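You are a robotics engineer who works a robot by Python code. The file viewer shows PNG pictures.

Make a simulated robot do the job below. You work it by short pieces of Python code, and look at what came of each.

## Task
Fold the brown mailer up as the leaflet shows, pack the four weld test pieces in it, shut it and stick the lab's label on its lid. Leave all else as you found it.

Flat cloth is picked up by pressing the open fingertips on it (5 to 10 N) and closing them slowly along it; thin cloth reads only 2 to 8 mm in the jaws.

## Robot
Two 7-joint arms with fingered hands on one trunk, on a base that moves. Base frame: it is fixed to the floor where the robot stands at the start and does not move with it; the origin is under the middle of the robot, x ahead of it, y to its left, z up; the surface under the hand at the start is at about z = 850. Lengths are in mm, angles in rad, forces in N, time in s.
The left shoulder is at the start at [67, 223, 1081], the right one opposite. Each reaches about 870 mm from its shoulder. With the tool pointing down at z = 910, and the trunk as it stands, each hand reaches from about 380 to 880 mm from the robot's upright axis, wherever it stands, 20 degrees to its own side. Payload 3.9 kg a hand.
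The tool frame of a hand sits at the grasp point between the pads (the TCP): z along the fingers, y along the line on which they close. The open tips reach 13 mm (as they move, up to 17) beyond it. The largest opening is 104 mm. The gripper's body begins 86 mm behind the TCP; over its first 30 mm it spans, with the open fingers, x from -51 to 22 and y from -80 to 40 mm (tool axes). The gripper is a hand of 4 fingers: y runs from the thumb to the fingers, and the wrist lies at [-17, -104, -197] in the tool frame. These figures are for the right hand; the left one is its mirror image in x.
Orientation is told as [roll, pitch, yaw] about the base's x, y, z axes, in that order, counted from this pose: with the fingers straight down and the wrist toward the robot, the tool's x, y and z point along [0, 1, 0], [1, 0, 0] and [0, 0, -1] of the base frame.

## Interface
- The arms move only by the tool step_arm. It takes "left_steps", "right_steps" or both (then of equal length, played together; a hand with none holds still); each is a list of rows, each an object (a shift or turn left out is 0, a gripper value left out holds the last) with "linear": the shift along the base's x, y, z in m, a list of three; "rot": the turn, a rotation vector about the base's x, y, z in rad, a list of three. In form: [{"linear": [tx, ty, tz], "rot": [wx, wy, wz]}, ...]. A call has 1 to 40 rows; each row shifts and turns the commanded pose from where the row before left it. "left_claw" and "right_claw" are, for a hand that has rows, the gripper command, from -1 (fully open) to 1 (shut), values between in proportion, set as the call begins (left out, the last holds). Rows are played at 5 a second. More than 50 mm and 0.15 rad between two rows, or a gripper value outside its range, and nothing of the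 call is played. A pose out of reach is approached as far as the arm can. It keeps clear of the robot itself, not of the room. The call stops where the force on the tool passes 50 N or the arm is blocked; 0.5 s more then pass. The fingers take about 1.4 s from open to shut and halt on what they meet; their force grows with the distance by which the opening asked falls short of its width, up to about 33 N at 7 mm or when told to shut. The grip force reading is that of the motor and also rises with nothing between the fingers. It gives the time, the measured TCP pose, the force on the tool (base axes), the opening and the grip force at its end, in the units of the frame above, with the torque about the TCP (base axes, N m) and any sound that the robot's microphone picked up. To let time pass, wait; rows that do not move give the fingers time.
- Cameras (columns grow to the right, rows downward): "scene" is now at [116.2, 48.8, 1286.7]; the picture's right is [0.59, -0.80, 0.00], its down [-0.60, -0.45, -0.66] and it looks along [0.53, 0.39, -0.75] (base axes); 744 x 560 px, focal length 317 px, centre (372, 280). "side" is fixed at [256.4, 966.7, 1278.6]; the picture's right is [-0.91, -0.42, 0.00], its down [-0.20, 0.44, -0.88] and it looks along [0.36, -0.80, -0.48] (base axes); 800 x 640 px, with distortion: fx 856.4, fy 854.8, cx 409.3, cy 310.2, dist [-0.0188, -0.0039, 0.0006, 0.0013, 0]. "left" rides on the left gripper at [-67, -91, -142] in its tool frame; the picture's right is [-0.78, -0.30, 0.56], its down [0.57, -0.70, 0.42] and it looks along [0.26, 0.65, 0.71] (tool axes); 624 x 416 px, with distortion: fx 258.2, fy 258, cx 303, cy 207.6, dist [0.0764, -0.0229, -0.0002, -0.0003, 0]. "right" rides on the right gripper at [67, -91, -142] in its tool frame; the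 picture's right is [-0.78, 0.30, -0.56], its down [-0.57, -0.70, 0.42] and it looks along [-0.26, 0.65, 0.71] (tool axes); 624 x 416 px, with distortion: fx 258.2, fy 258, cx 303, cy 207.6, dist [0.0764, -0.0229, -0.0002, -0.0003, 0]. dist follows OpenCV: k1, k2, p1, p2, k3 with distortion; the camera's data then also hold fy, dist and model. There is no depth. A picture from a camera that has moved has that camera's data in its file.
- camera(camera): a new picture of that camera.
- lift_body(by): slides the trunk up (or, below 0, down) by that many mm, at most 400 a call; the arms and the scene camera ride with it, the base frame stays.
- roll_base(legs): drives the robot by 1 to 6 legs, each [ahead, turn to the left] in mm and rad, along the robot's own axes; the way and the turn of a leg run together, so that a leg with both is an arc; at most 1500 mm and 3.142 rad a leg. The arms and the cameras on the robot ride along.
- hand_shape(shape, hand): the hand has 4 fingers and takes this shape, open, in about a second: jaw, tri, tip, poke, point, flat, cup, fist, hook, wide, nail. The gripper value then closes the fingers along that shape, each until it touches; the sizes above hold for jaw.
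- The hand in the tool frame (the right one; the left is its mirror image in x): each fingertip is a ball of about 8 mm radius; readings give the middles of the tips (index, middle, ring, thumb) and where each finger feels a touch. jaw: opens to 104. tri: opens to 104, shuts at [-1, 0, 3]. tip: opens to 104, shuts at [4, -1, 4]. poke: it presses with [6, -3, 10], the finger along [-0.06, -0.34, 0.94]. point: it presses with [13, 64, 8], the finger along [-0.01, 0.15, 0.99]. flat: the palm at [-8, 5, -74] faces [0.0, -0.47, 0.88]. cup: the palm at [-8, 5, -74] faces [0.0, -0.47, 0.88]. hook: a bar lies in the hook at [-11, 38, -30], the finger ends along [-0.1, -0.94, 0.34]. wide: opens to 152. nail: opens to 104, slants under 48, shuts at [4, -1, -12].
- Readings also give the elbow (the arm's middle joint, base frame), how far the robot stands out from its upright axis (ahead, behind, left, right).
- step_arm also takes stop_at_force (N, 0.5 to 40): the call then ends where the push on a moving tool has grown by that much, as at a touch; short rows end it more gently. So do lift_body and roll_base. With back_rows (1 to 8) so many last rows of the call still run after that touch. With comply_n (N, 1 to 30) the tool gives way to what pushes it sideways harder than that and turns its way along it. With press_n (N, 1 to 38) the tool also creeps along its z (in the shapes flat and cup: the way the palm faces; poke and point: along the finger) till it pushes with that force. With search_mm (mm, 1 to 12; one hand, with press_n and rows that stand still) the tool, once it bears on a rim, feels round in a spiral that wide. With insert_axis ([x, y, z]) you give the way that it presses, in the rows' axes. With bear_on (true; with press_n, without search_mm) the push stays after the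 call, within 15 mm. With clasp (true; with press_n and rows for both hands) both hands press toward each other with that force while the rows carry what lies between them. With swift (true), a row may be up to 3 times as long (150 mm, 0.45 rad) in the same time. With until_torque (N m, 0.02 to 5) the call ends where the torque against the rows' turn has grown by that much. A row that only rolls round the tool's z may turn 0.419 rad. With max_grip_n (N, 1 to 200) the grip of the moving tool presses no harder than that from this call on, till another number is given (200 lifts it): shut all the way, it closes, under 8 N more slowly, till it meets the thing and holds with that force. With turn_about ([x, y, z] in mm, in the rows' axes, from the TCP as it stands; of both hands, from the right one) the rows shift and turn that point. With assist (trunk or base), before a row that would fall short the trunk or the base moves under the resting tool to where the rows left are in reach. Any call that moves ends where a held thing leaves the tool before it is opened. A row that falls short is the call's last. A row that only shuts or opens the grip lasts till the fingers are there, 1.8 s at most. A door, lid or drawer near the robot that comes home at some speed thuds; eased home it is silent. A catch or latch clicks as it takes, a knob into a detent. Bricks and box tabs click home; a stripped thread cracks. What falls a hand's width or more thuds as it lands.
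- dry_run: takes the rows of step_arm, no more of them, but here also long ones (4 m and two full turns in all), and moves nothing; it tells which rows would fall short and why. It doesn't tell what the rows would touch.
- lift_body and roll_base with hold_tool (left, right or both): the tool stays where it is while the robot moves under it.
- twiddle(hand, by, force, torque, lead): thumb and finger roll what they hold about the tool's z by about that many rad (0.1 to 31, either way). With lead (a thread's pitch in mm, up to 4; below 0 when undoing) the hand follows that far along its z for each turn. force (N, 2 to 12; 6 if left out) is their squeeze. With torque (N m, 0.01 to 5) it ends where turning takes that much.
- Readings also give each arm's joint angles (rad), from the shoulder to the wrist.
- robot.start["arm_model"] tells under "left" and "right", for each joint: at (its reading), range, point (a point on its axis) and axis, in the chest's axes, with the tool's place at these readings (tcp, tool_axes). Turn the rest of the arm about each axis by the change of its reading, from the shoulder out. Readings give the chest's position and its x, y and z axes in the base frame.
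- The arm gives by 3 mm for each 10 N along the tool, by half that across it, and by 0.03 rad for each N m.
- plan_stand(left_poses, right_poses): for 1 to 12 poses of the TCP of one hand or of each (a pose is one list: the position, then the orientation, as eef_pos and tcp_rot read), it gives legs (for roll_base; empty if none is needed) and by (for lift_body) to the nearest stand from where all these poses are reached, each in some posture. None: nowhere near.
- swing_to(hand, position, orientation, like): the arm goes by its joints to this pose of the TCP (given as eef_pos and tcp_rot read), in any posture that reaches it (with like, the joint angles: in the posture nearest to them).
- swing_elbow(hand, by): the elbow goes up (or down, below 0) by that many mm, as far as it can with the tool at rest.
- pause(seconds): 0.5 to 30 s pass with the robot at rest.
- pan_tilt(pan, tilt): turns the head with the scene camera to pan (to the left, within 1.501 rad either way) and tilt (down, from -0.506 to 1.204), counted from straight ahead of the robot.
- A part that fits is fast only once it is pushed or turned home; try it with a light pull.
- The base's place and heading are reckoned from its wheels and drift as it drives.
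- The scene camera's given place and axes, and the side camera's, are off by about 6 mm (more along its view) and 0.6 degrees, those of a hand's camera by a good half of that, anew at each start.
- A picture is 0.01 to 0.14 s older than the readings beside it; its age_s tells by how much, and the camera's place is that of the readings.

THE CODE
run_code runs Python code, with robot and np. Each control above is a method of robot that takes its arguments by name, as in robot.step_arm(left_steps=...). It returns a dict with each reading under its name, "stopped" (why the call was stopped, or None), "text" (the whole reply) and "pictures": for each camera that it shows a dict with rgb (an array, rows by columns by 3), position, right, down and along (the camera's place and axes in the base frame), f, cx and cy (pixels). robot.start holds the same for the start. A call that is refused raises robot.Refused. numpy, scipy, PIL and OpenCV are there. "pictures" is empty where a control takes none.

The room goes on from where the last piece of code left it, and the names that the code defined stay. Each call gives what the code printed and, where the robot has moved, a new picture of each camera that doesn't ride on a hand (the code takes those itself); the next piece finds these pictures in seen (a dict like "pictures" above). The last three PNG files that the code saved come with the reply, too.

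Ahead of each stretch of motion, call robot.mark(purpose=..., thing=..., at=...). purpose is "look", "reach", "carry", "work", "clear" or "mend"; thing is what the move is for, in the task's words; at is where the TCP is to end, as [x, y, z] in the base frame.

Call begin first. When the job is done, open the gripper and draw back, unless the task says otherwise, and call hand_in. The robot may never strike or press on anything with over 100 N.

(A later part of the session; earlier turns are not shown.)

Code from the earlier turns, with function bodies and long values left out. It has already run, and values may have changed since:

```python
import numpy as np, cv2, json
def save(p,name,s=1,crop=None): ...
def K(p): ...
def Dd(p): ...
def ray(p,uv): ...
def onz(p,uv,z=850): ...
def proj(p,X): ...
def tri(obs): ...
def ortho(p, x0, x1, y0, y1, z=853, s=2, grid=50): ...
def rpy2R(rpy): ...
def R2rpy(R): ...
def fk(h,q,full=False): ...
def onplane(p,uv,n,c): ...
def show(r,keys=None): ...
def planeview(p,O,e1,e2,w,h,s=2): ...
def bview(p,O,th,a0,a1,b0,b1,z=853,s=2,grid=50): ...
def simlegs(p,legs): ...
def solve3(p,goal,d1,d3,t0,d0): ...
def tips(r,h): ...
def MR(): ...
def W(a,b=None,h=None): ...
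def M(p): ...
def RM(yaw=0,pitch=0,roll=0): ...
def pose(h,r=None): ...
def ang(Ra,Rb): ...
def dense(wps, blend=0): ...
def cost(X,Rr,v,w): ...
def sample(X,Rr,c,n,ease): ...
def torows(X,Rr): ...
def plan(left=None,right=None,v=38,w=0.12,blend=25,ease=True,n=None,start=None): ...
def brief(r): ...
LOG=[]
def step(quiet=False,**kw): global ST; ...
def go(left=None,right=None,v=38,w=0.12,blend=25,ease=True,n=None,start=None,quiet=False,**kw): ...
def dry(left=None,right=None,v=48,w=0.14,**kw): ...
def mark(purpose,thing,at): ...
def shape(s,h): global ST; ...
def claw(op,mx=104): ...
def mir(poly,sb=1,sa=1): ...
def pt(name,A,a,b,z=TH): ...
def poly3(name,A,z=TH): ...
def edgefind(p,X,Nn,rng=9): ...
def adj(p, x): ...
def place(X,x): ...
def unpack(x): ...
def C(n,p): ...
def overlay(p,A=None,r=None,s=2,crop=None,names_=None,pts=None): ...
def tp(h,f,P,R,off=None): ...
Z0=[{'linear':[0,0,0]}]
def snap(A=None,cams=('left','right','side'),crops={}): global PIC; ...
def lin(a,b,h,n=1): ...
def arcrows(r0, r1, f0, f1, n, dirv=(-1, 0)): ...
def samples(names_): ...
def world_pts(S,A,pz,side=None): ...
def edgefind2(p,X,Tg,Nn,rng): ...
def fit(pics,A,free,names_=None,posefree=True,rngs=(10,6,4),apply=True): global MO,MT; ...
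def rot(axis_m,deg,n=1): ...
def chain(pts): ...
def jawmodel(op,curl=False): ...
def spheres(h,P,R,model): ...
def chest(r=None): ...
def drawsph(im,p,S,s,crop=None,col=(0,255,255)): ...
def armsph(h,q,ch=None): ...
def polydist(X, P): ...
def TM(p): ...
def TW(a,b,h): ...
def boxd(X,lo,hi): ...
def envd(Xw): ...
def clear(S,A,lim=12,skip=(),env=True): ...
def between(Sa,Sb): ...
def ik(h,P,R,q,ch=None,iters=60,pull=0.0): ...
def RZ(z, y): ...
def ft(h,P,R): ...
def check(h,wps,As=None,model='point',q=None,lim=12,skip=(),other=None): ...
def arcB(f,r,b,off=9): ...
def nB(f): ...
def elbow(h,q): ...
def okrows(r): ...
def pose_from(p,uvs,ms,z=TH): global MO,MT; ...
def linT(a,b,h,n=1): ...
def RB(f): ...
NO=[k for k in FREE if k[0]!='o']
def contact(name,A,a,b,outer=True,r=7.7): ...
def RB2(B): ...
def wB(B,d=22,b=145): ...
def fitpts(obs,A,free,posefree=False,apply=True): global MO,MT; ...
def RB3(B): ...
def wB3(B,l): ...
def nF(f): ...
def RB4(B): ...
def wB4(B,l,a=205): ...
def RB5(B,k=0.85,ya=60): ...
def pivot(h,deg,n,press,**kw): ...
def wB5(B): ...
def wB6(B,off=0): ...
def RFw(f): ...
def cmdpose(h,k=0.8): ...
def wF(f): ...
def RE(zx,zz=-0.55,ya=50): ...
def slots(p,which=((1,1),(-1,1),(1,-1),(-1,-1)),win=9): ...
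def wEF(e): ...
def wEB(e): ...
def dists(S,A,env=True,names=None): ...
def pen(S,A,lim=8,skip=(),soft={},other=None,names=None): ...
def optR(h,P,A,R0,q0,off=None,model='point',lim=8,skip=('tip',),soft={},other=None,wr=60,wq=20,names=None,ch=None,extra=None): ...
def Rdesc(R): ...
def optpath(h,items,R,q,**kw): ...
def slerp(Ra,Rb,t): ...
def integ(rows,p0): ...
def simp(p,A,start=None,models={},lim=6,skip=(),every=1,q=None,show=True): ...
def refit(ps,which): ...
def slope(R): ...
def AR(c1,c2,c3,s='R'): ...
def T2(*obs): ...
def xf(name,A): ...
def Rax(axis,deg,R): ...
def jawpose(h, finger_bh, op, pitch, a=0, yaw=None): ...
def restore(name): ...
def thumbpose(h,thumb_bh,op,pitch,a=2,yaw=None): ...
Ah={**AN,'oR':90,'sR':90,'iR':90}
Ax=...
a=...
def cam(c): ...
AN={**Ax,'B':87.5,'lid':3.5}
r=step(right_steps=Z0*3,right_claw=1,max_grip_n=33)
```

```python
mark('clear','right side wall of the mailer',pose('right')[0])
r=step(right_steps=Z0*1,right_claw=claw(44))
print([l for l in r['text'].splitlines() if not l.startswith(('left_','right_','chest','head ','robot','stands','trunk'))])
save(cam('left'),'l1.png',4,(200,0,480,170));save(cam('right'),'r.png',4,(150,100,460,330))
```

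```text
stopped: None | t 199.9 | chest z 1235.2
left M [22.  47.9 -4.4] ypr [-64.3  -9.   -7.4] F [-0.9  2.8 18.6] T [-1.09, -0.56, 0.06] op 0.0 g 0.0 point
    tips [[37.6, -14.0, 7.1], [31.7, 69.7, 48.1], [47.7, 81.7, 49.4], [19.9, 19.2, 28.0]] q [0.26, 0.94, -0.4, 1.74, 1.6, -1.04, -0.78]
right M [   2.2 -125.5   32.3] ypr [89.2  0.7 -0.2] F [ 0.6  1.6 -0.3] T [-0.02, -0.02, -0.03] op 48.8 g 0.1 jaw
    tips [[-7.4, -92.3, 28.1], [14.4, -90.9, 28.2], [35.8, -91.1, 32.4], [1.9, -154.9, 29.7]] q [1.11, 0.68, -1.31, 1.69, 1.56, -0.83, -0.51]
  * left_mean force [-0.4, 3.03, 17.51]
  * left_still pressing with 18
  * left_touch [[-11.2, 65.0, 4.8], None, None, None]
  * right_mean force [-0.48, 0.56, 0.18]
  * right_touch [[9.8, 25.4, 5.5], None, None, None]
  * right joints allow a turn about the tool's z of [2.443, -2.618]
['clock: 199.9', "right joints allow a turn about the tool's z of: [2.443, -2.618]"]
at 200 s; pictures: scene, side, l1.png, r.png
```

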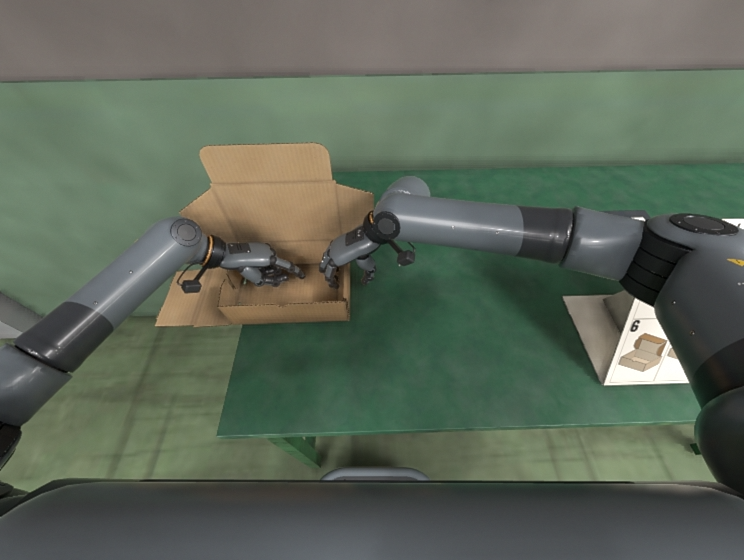

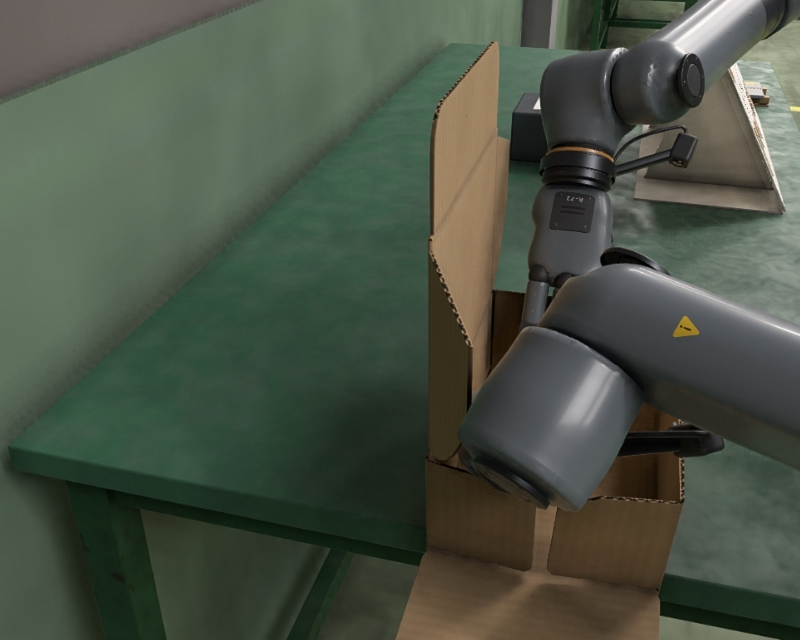

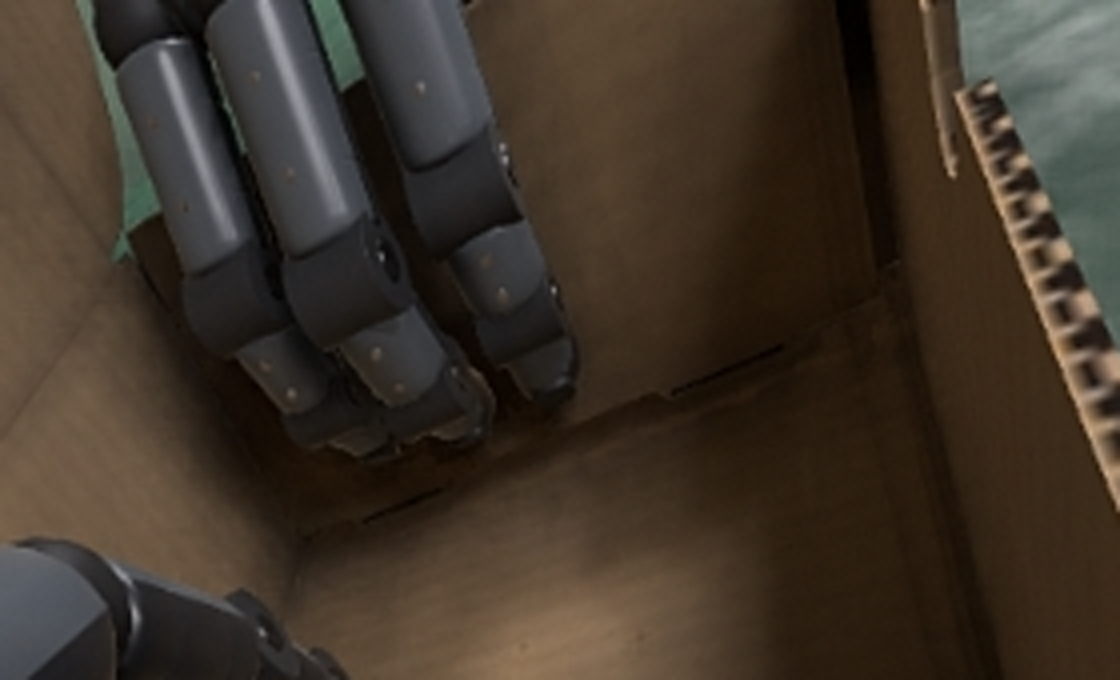

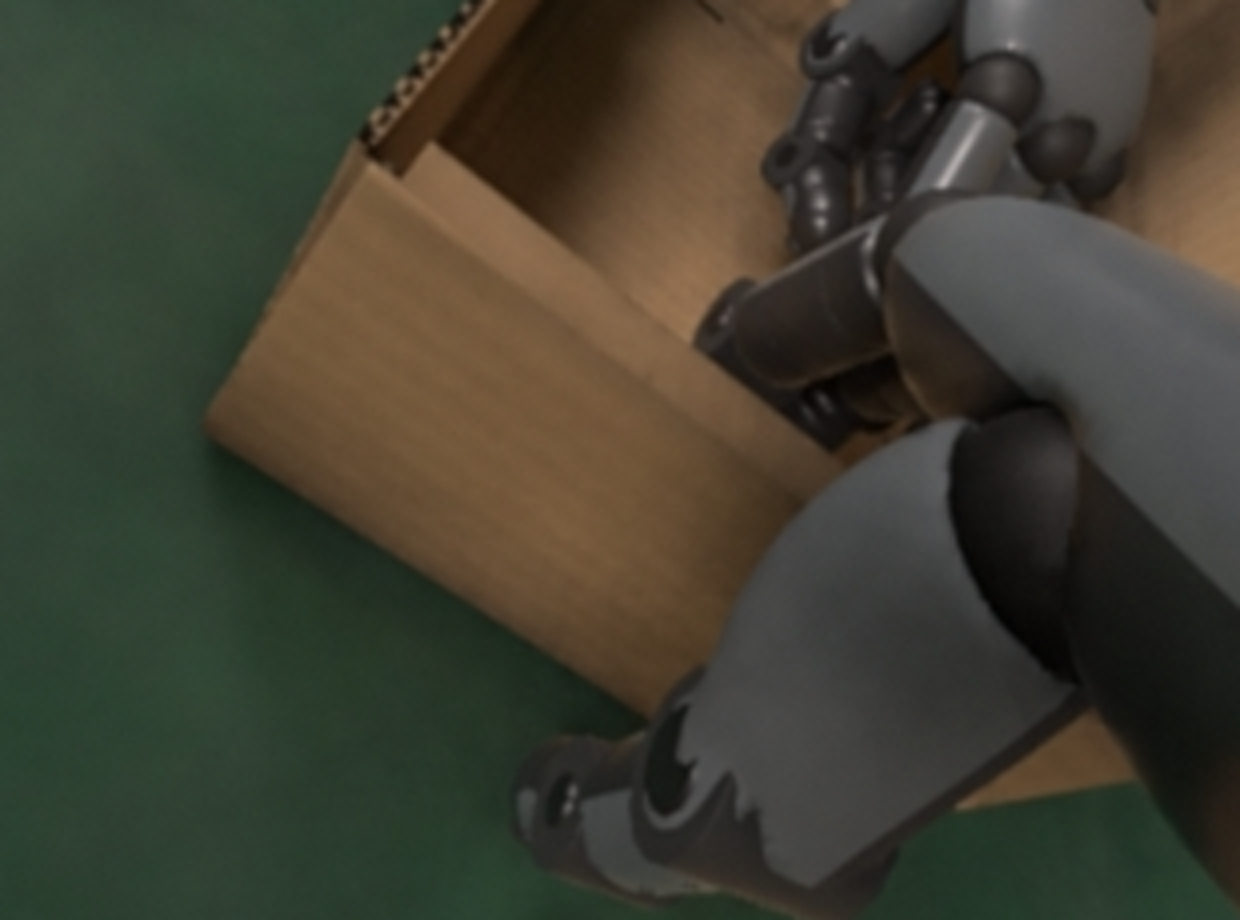

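```python
def enh(p,crop,s,g=0.55,gain=1.6):
    im=p['rgb'][crop[1]:crop[3],crop[0]:crop[2]].astype(float)/255
    return cv2.resize(np.clip((im*gain)**g*255,0,255).astype(np.uint8),None,fx=s,fy=s,interpolation=cv2.INTER_LANCZOS4)
Ppin=dict(PIC)
now=[cam('left') for _ in range(6)];pn=dict(now[0]);pn['rgb']=np.mean([x['rgb'] for x in now],0).astype(np.uint8)
a=enh(Ppin['left'],(270,55,440,145),7.5,gain=2.2);b=enh(pn,(270,55,440,145),7.5,gain=2.2)
save(np.vstack([a,b]),'l.png')
a=enh(Ppin['left'],(215,10,310,100),7,gain=2.2);b=enh(pn,(215,10,310,100),7,gain=2.2)
save(np.hstack([a,b]),'l2.png')
```

```text
at 200 s; pictures: l.png, l2.png
```

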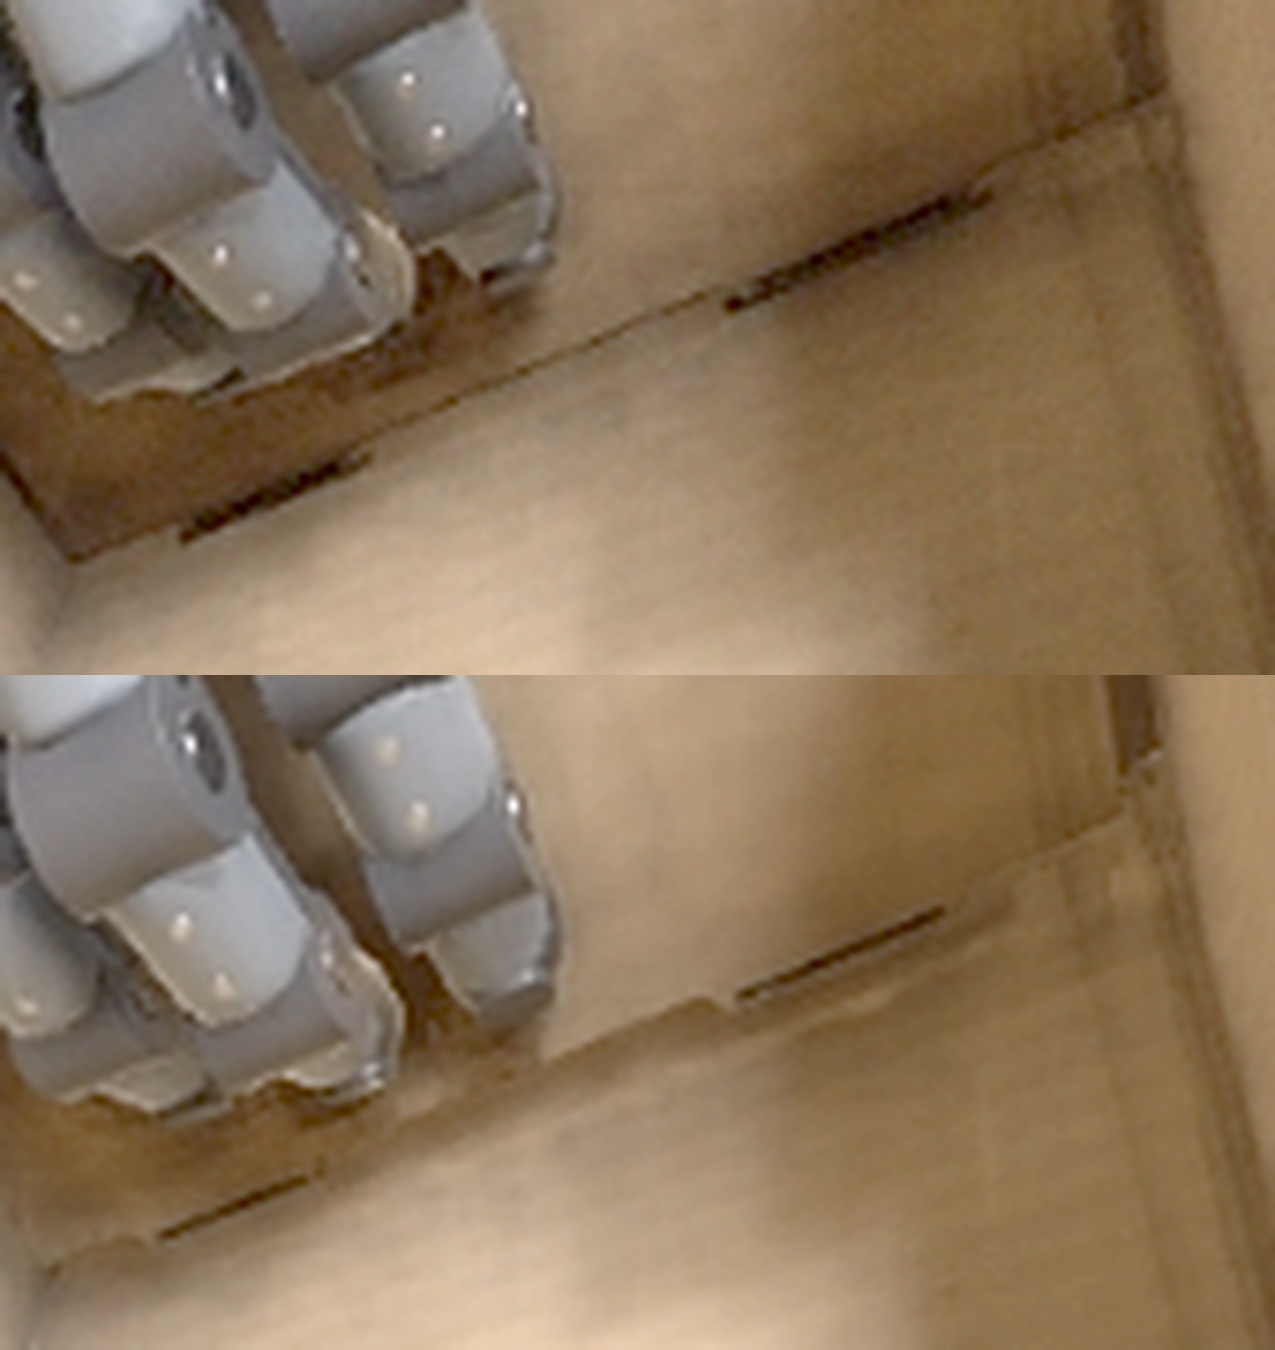

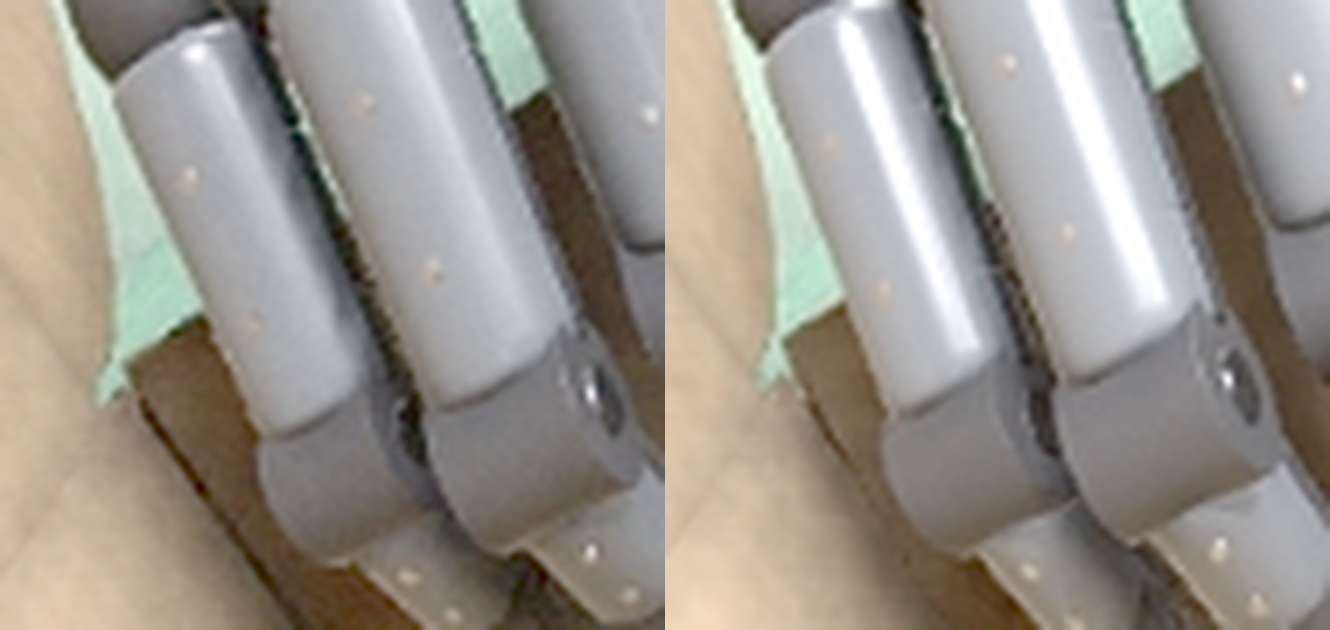

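```python
def sounds(r): return [l for l in r['text'].splitlines() if not l.startswith(('left_','right_','chest','head ','robot','stands','trunk','clock','left joints','right joints'))]
mark('work','tabs of the right inner wall into their slots',pose('right')[0]-[0,0,4])
r=step(right_steps=Z0*1,right_claw=1,max_grip_n=28);print(sounds(r),r['right_fingertips'])
if r['right_grip_force']<15: r=step(right_steps=Z0*3,right_claw=1);print(sounds(r))
l_a=cam('left')
r=step(right_steps=Z0*5,press_n=25,insert_axis=[0,0,-1]);print(sounds(r))
l_b=cam('left')
save(np.vstack([enh(l_a,(270,55,440,145),7.5,gain=2.2),enh(l_b,(270,55,440,145),7.5,gain=2.2)]),'l.png')
save(cam('right'),'r.png',7,(170,110,350,250))
```

```text
stopped: None | t 203.0 | chest z 1235.1
left M [22.3 46.8 -2.5] ypr [-64.3  -9.   -7.4] F [-0.4  3.  18.2] T [-1.1, -0.63, 0.13] op 0.0 g 0.1 point
    tips [[36.7, -13.2, 8.3], [32.0, 68.6, 50.0], [48.1, 80.6, 51.3], [20.2, 18.2, 29.9]] q [0.25, 0.94, -0.4, 1.74, 1.6, -1.04, -0.78]
right M [   1.3 -128.5   29.4] ypr [89.2  0.8 -0.1] F [-1.1 -4.  -0.4] T [0.03, 0.04, 0.01] op 18.1 g 27.5 jaw
    tips [[-8.1, -106.5, 25.9], [13.0, -106.4, 27.0], [33.6, -104.7, 29.9], [2.2, -126.2, 30.7]] q [1.11, 0.68, -1.31, 1.7, 1.56, -0.83, -0.51]
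  * left_mean force [-0.51, 3.16, 18.83]
  * left_still pressing with 18
  * left_touch [[-11.0, 64.5, 4.9], None, [41.4, 31.9, -80.0], None]
  * right_mean force [0.16, -0.2, 0.26]
  * right_touch [[8.5, 16.9, 2.9], [-11.4, 17.7, 2.3], [-32.3, 17.0, -0.8], [-0.6, 7.5, -0.8]]
  * right joints allow a turn about the tool's z of [2.443, -2.618]
[] [[9.7, 22.0, 3.2], [-11.4, 22.3, 2.1], [-32.0, 24.3, -0.8], [-0.9, 2.3, -1.3]]
stopped: None | t 204.5 | chest z 1236.3
left M [21.  48.2 -3.8] ypr [-64.   -8.8  -7.3] F [ 2.4  2.9 16.8] T [-1.02, -0.49, 0.26] op 95.9 g 0.0 point
    tips [[36.6, -12.3, 7.8], [30.6, 69.8, 48.8], [46.6, 81.9, 50.1], [19.1, 19.4, 28.5]] q [0.26, 0.94, -0.4, 1.73, 1.59, -1.03, -0.77]
right M [   1.  -129.    28.9] ypr [89.3 -0.5 -0.7] F [ -3.4 -12.4  22.9] T [0.27, 0.0, 0.12] op 17.0 g 27.5 jaw
    tips [[-7.4, -107.7, 26.7], [12.8, -106.6, 27.6], [32.1, -107.3, 30.2], [0.5, -127.8, 28.6]] q [1.09, 0.68, -1.3, 1.68, 1.56, -0.82, -0.54]
  * left_mean force [2.8, 3.37, 16.28]
  * left_still pressing with 18
  * left_touch [[-10.7, 65.4, 5.0], None, None, None]
  * right_mean force [-1.87, -10.29, 17.18]
  * right_touch [[9.2, 16.1, 2.5], [-10.4, 15.9, 2.4], [-30.9, 16.6, -0.4], [-0.1, 7.6, -0.3]]
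  * right joints allow a turn about the tool's z of [3.142, -2.618]
[]
at 205 s; pictures: scene, side, l.png, r.png
```

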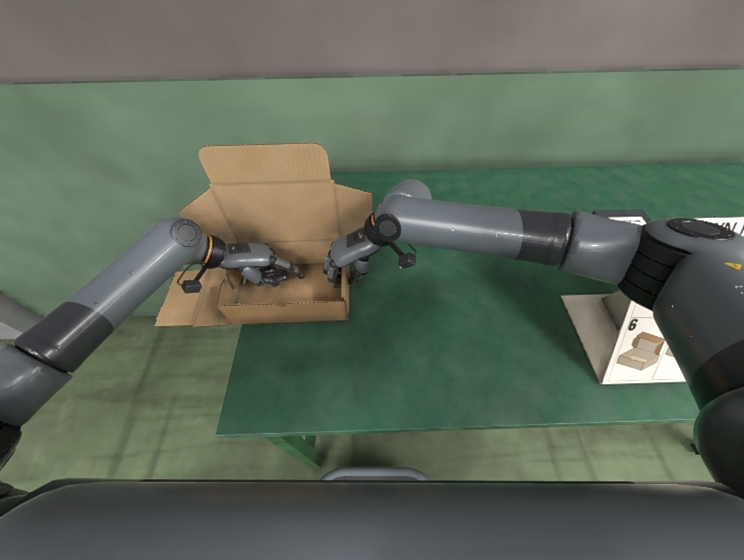

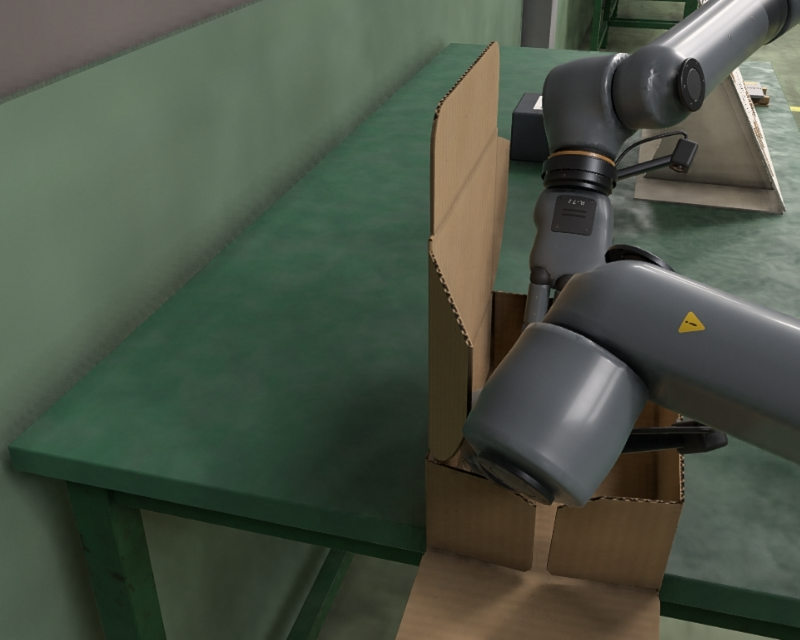

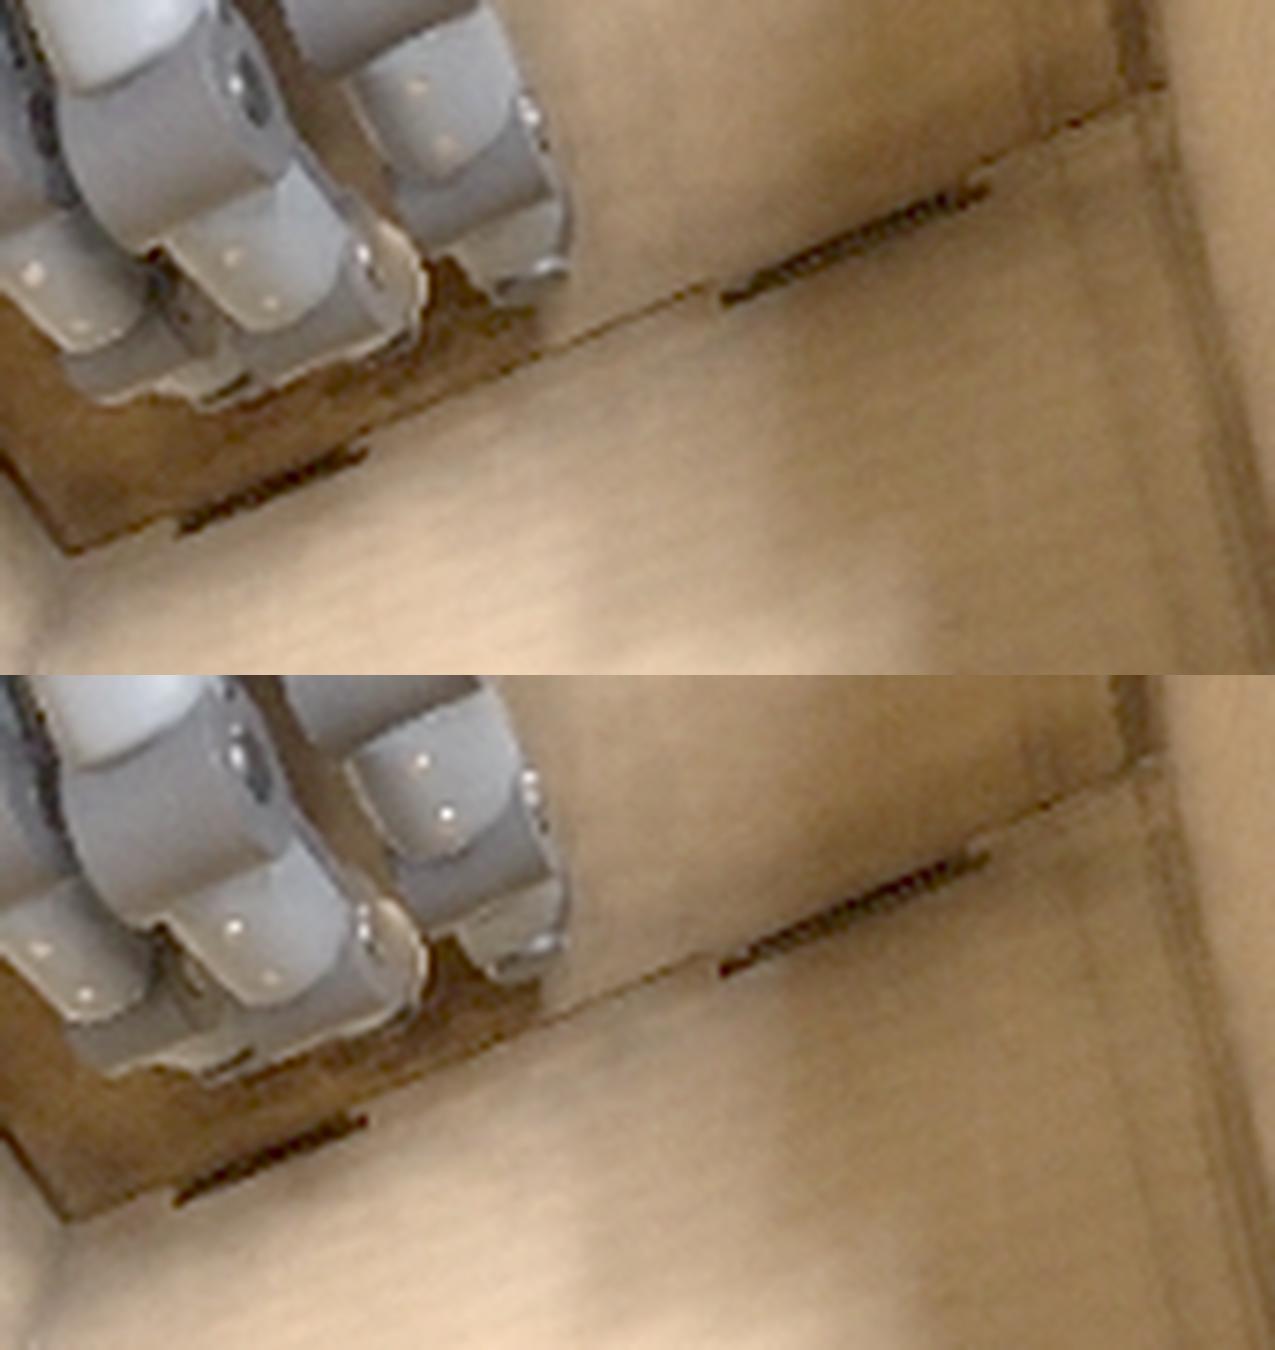

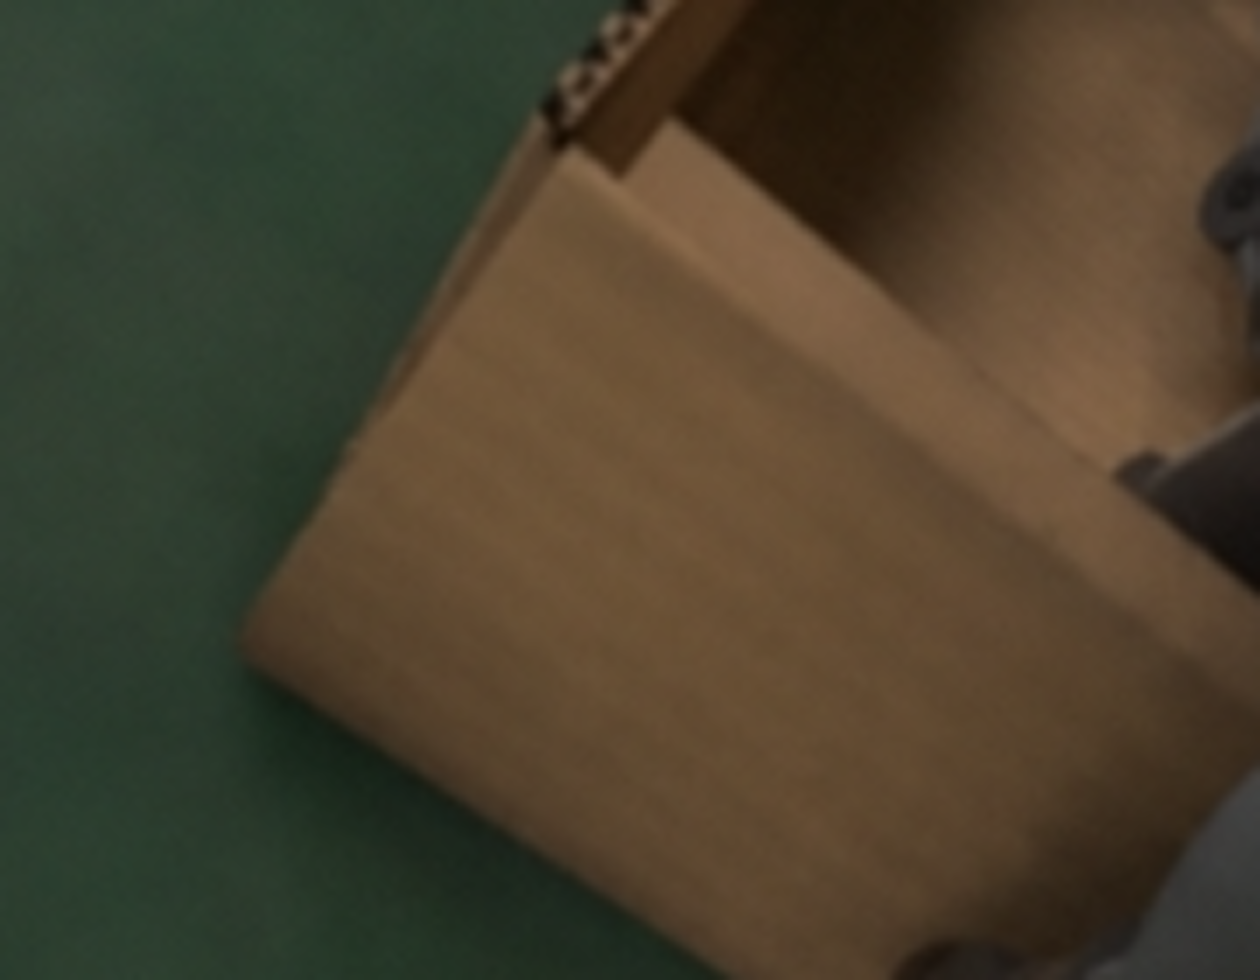

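```python
r=step(right_steps=Z0*7,right_claw=1,max_grip_n=6,press_n=32,insert_axis=[0,0,-1]);print(sounds(r),r['right_fingertips'])
l_b=cam('left')
save(np.vstack([enh(l_a,(270,55,440,145),7.5,gain=2.2),enh(l_b,(270,55,440,145),7.5,gain=2.2)]),'l.png')
save(cam('right'),'r.png',5,(170,60,430,260));save(l_b,'l2.png',2)
```

```text
stopped: None | t 206.4 | chest z 1235.7
left M [20.9 48.4 -3.9] ypr [-64.   -8.9  -7.3] F [ 2.5  3.3 17.2] T [-1.02, -0.5, 0.26] op 0.1 g 0.1 point
    tips [[36.5, -12.1, 7.8], [30.5, 70.1, 48.6], [46.5, 82.2, 50.0], [19.0, 19.6, 28.4]] q [0.26, 0.94, -0.4, 1.73, 1.59, -1.03, -0.77]
right M [   1.8 -123.4   12.7] ypr [89.1 -1.3 -0.4] F [-2.9 -4.3 32.4] T [0.48, 0.38, 0.01] op 17.5 g 6.2 jaw
    tips [[-6.7, -103.8, 12.0], [12.6, -102.0, 12.4], [33.1, -102.8, 11.7], [1.6, -126.5, 10.6]] q [1.07, 0.65, -1.3, 1.64, 1.56, -0.8, -0.57]
  * left_mean force [1.55, 3.95, 17.16]
  * left_still pressing with 18
  * left_touch [[-11.6, 64.6, 5.2], None, None, None]
  * right_mean force [-0.86, -6.33, 22.97]
  * right_touch [[12.9, 18.0, 9.7], [-10.7, 17.6, 10.0], None, [-0.3, 1.7, 2.3]]
  * right joints allow a turn about the tool's z of [2.618, -1.571]
[] [[8.8, 19.4, 1.1], [-10.4, 21.5, 0.9], [-30.9, 21.0, 1.7], [0.2, -3.2, 2.1]]
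at 206 s; pictures: scene, side, l.png, r.png, l2.png
```

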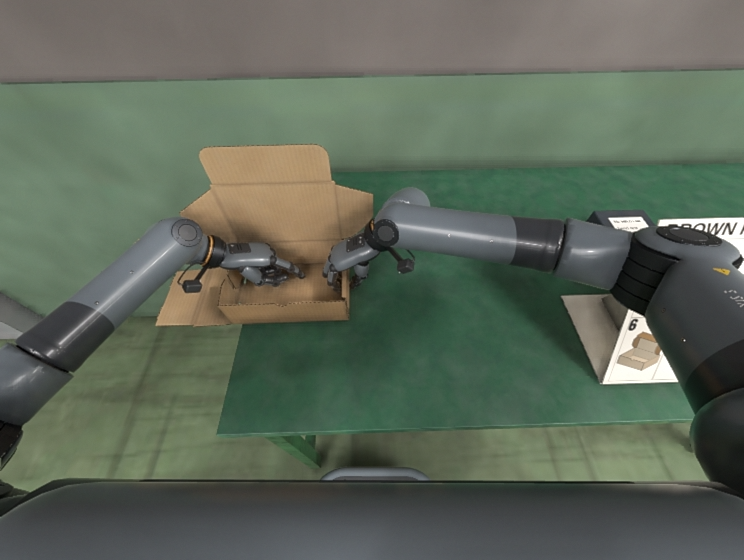

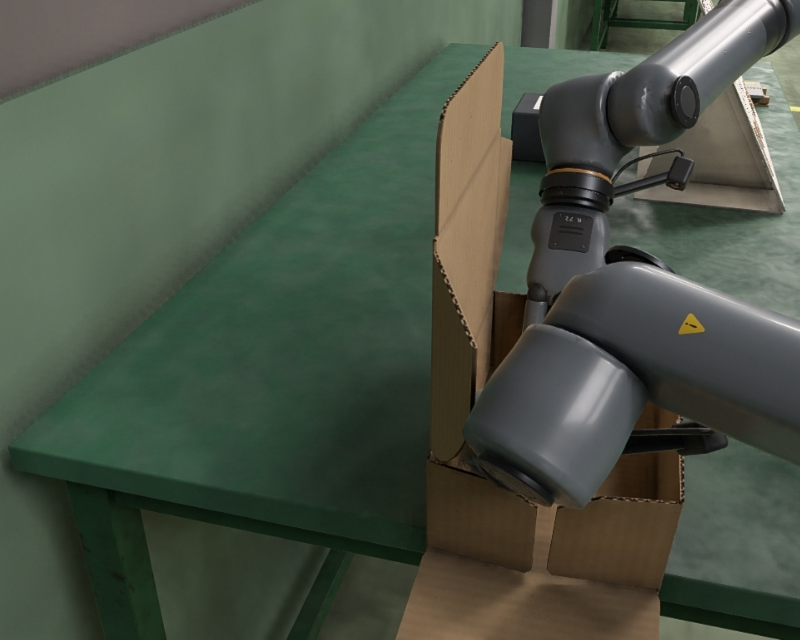

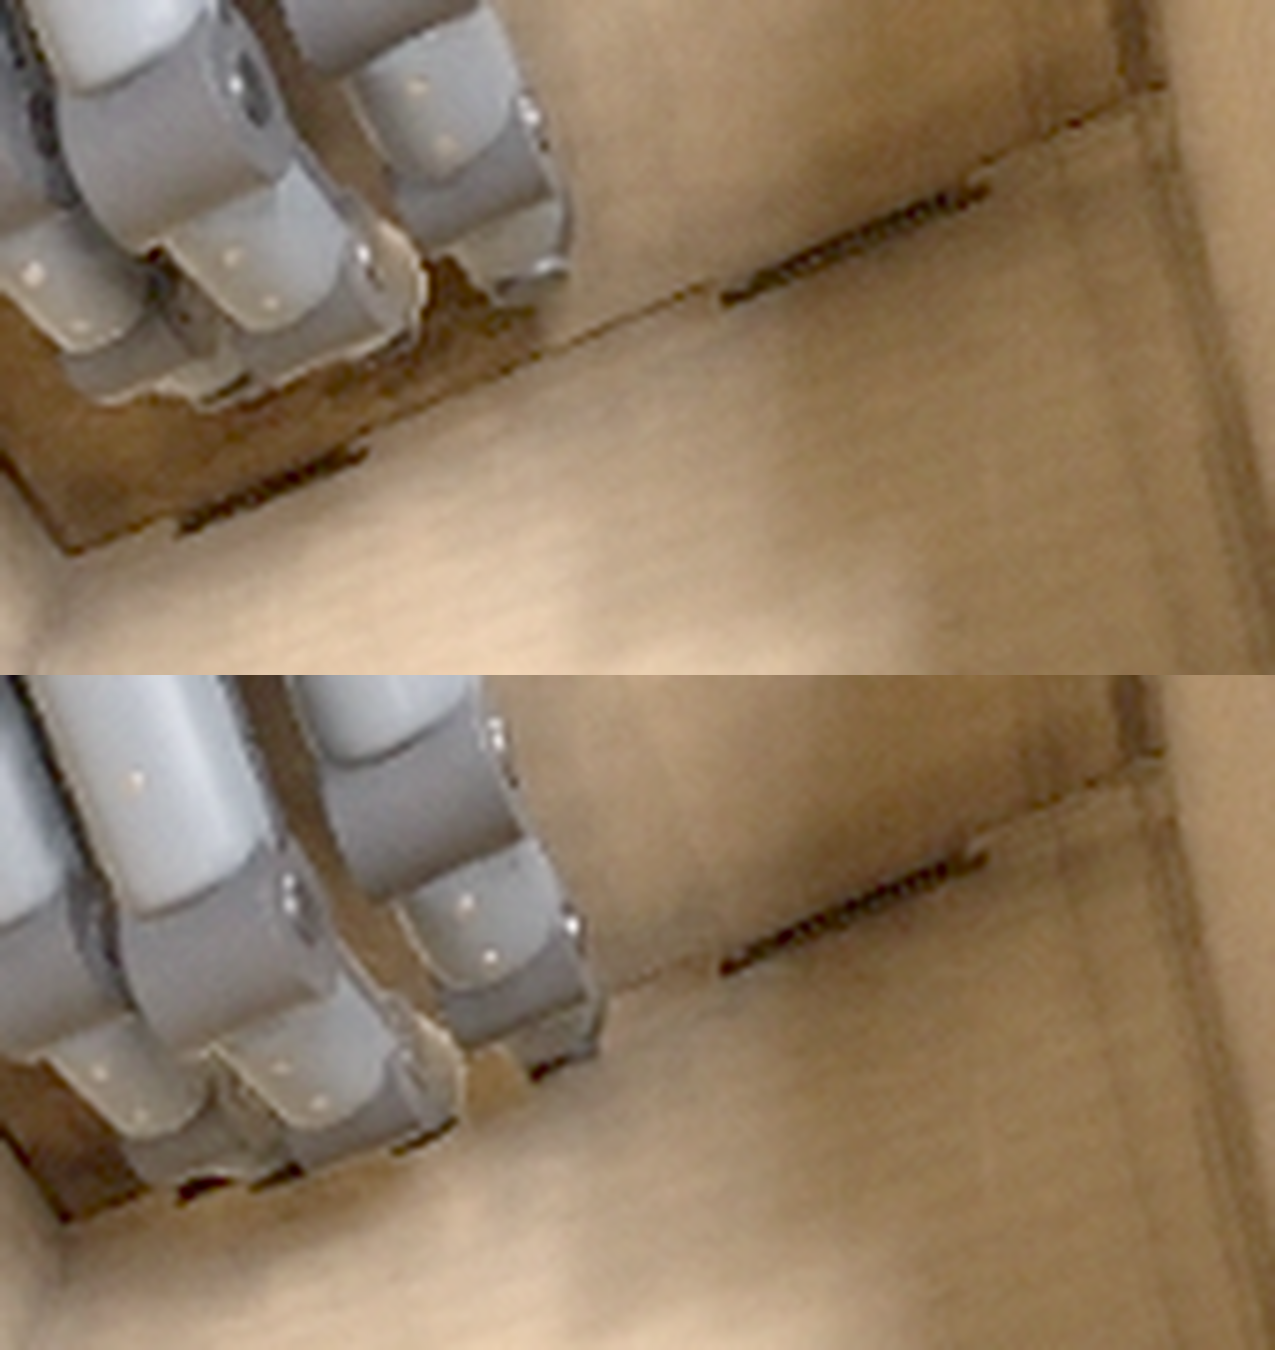

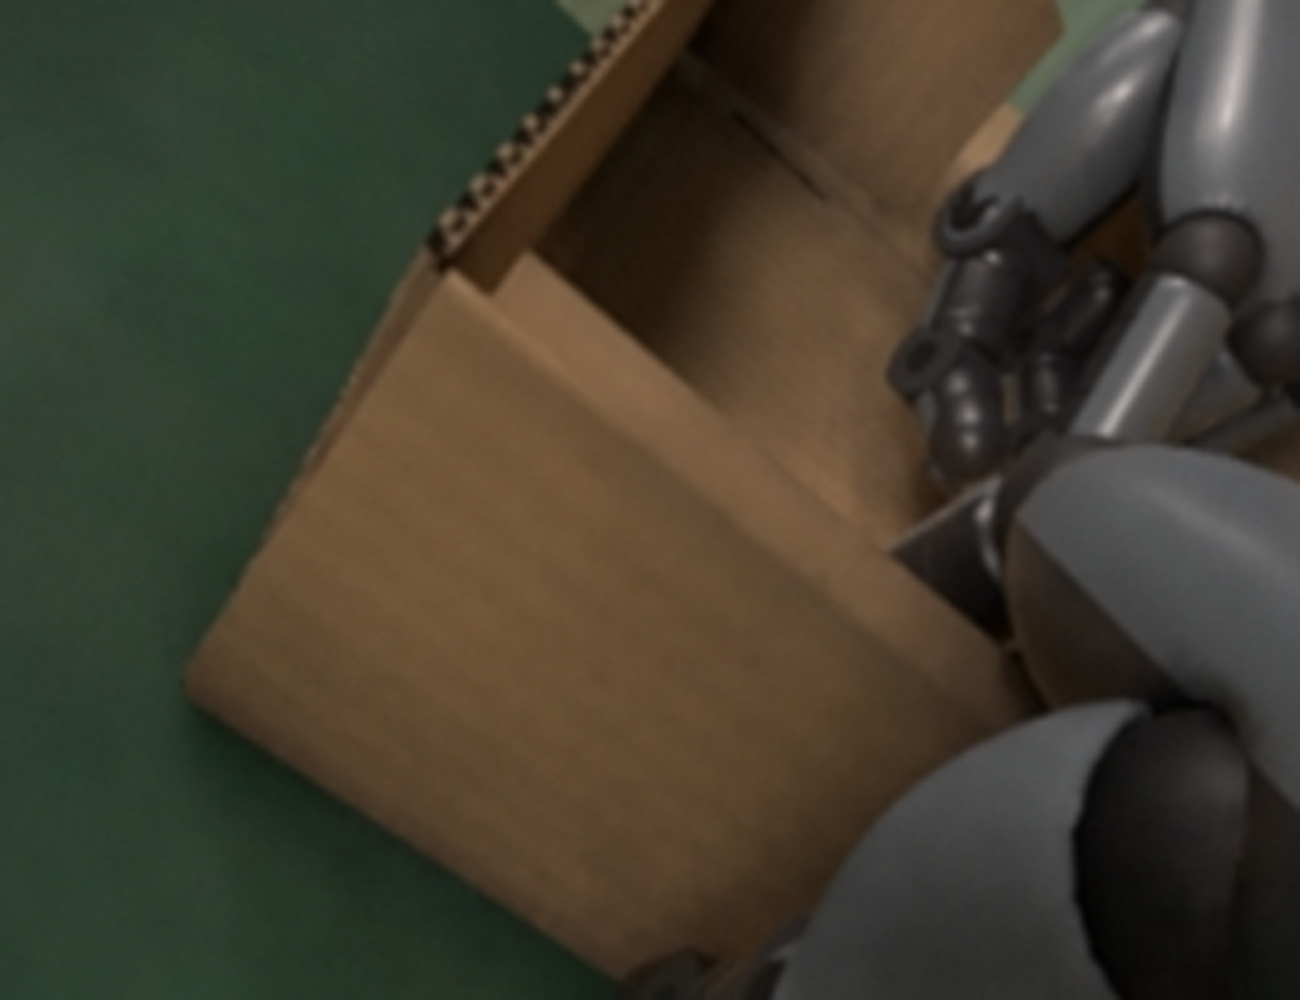

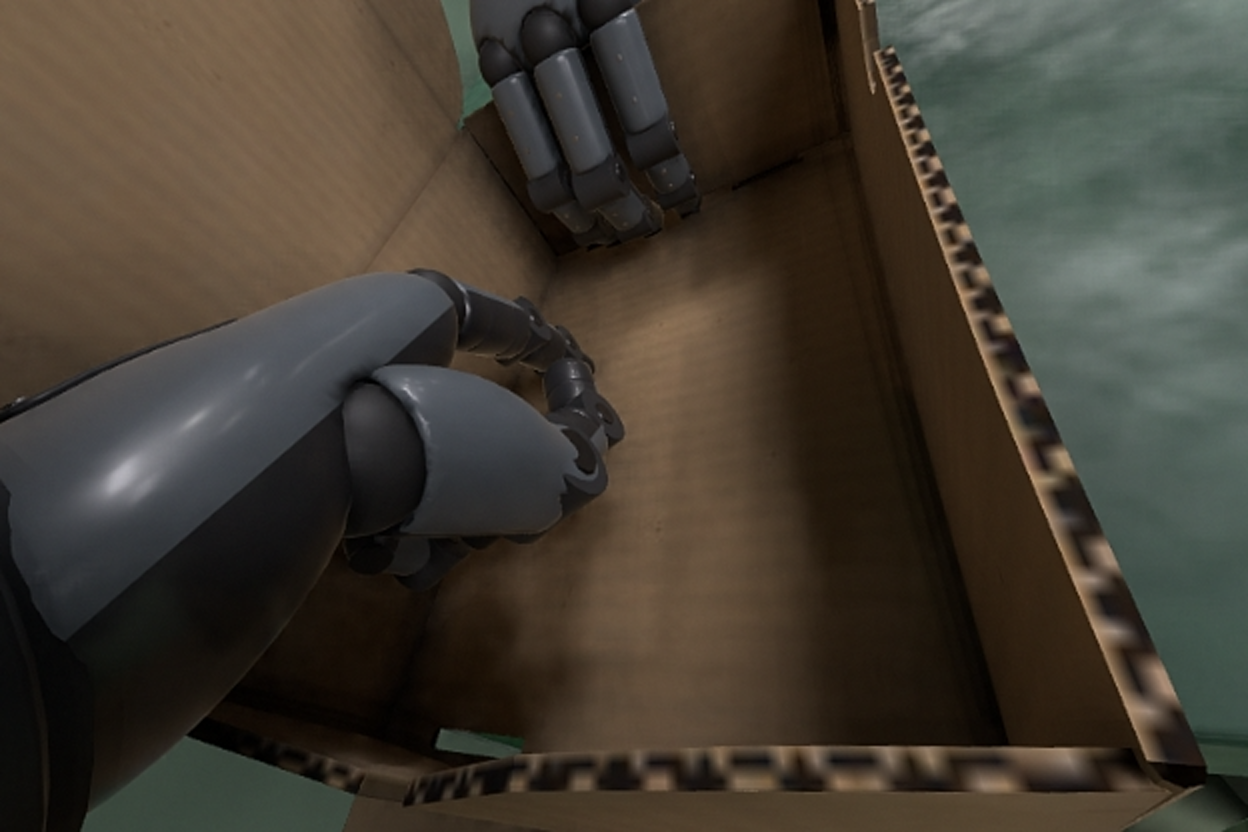

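```python
def avg(c,n=6):
    L=[cam(c) for _ in range(n)];p=dict(L[0]);p['rgb']=np.mean([x['rgb'] for x in L],0).astype(np.uint8);return C(c,p)
PA={c:avg(c) for c in('right','left','scene','side')}
pr=PA['right']
obs={'outer top':(450,272),'strip out':(495,293),'strip in':(527,250),'outer bot':(185,683)}
for k,v in obs.items(): print(k,np.round((np.array(v)+.5)/5-.5+[170,60],1))
for c2 in (55,65,75,90):
    A={**AN,'oR':90,'sR':c2,'iR':180-c2}
    print(c2,[proj(pr,W(pt(n,A,a,b,z)))[0].round(1).tolist() for n,a,b,z in(('oR',-78,-200.5,0),('sR',-74,-200.5,0),('sR',-74,-206.5,0),('iR',-74,-206.5,0),('oR',-78,-120.5,0))])
print(M(pr['position']))
save(enh(pr,(245,90,305,140),20,g=0.8,gain=1.5),'r.png')
save(np.hstack([enh(PA['scene'],(328,280,360,322),20,g=0.9,gain=1.2),enh(PA['side'],(488,275,520,317),20,g=0.7,gain=1.4)]),'s.png')
save(enh(PA['left'],(215,30,275,90),16,g=0.6,gain=1.8),'l.png')
```

```text
outer top [259.6 114. ]
strip out [268.6 118.2]
strip in [275.  109.6]
outer bot [206.6 196.2]
55 [[253.3, 113.9], [262.0, 118.4], [269.7, 107.8], [270.0, 107.5], [199.4, 197.9]]
65 [[253.3, 113.9], [262.2, 118.1], [269.3, 108.4], [269.5, 108.4], [199.4, 197.9]]
75 [[253.3, 113.9], [262.4, 117.8], [268.7, 109.3], [268.7, 109.6], [199.4, 197.9]]
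90 [[253.3, 113.9], [262.7, 117.5], [267.5, 111.2], [267.3, 111.7], [199.4, 197.9]]
[ -70.3 -220.2  155.3]
at 206 s; pictures: r.png, s.png, l.png
```

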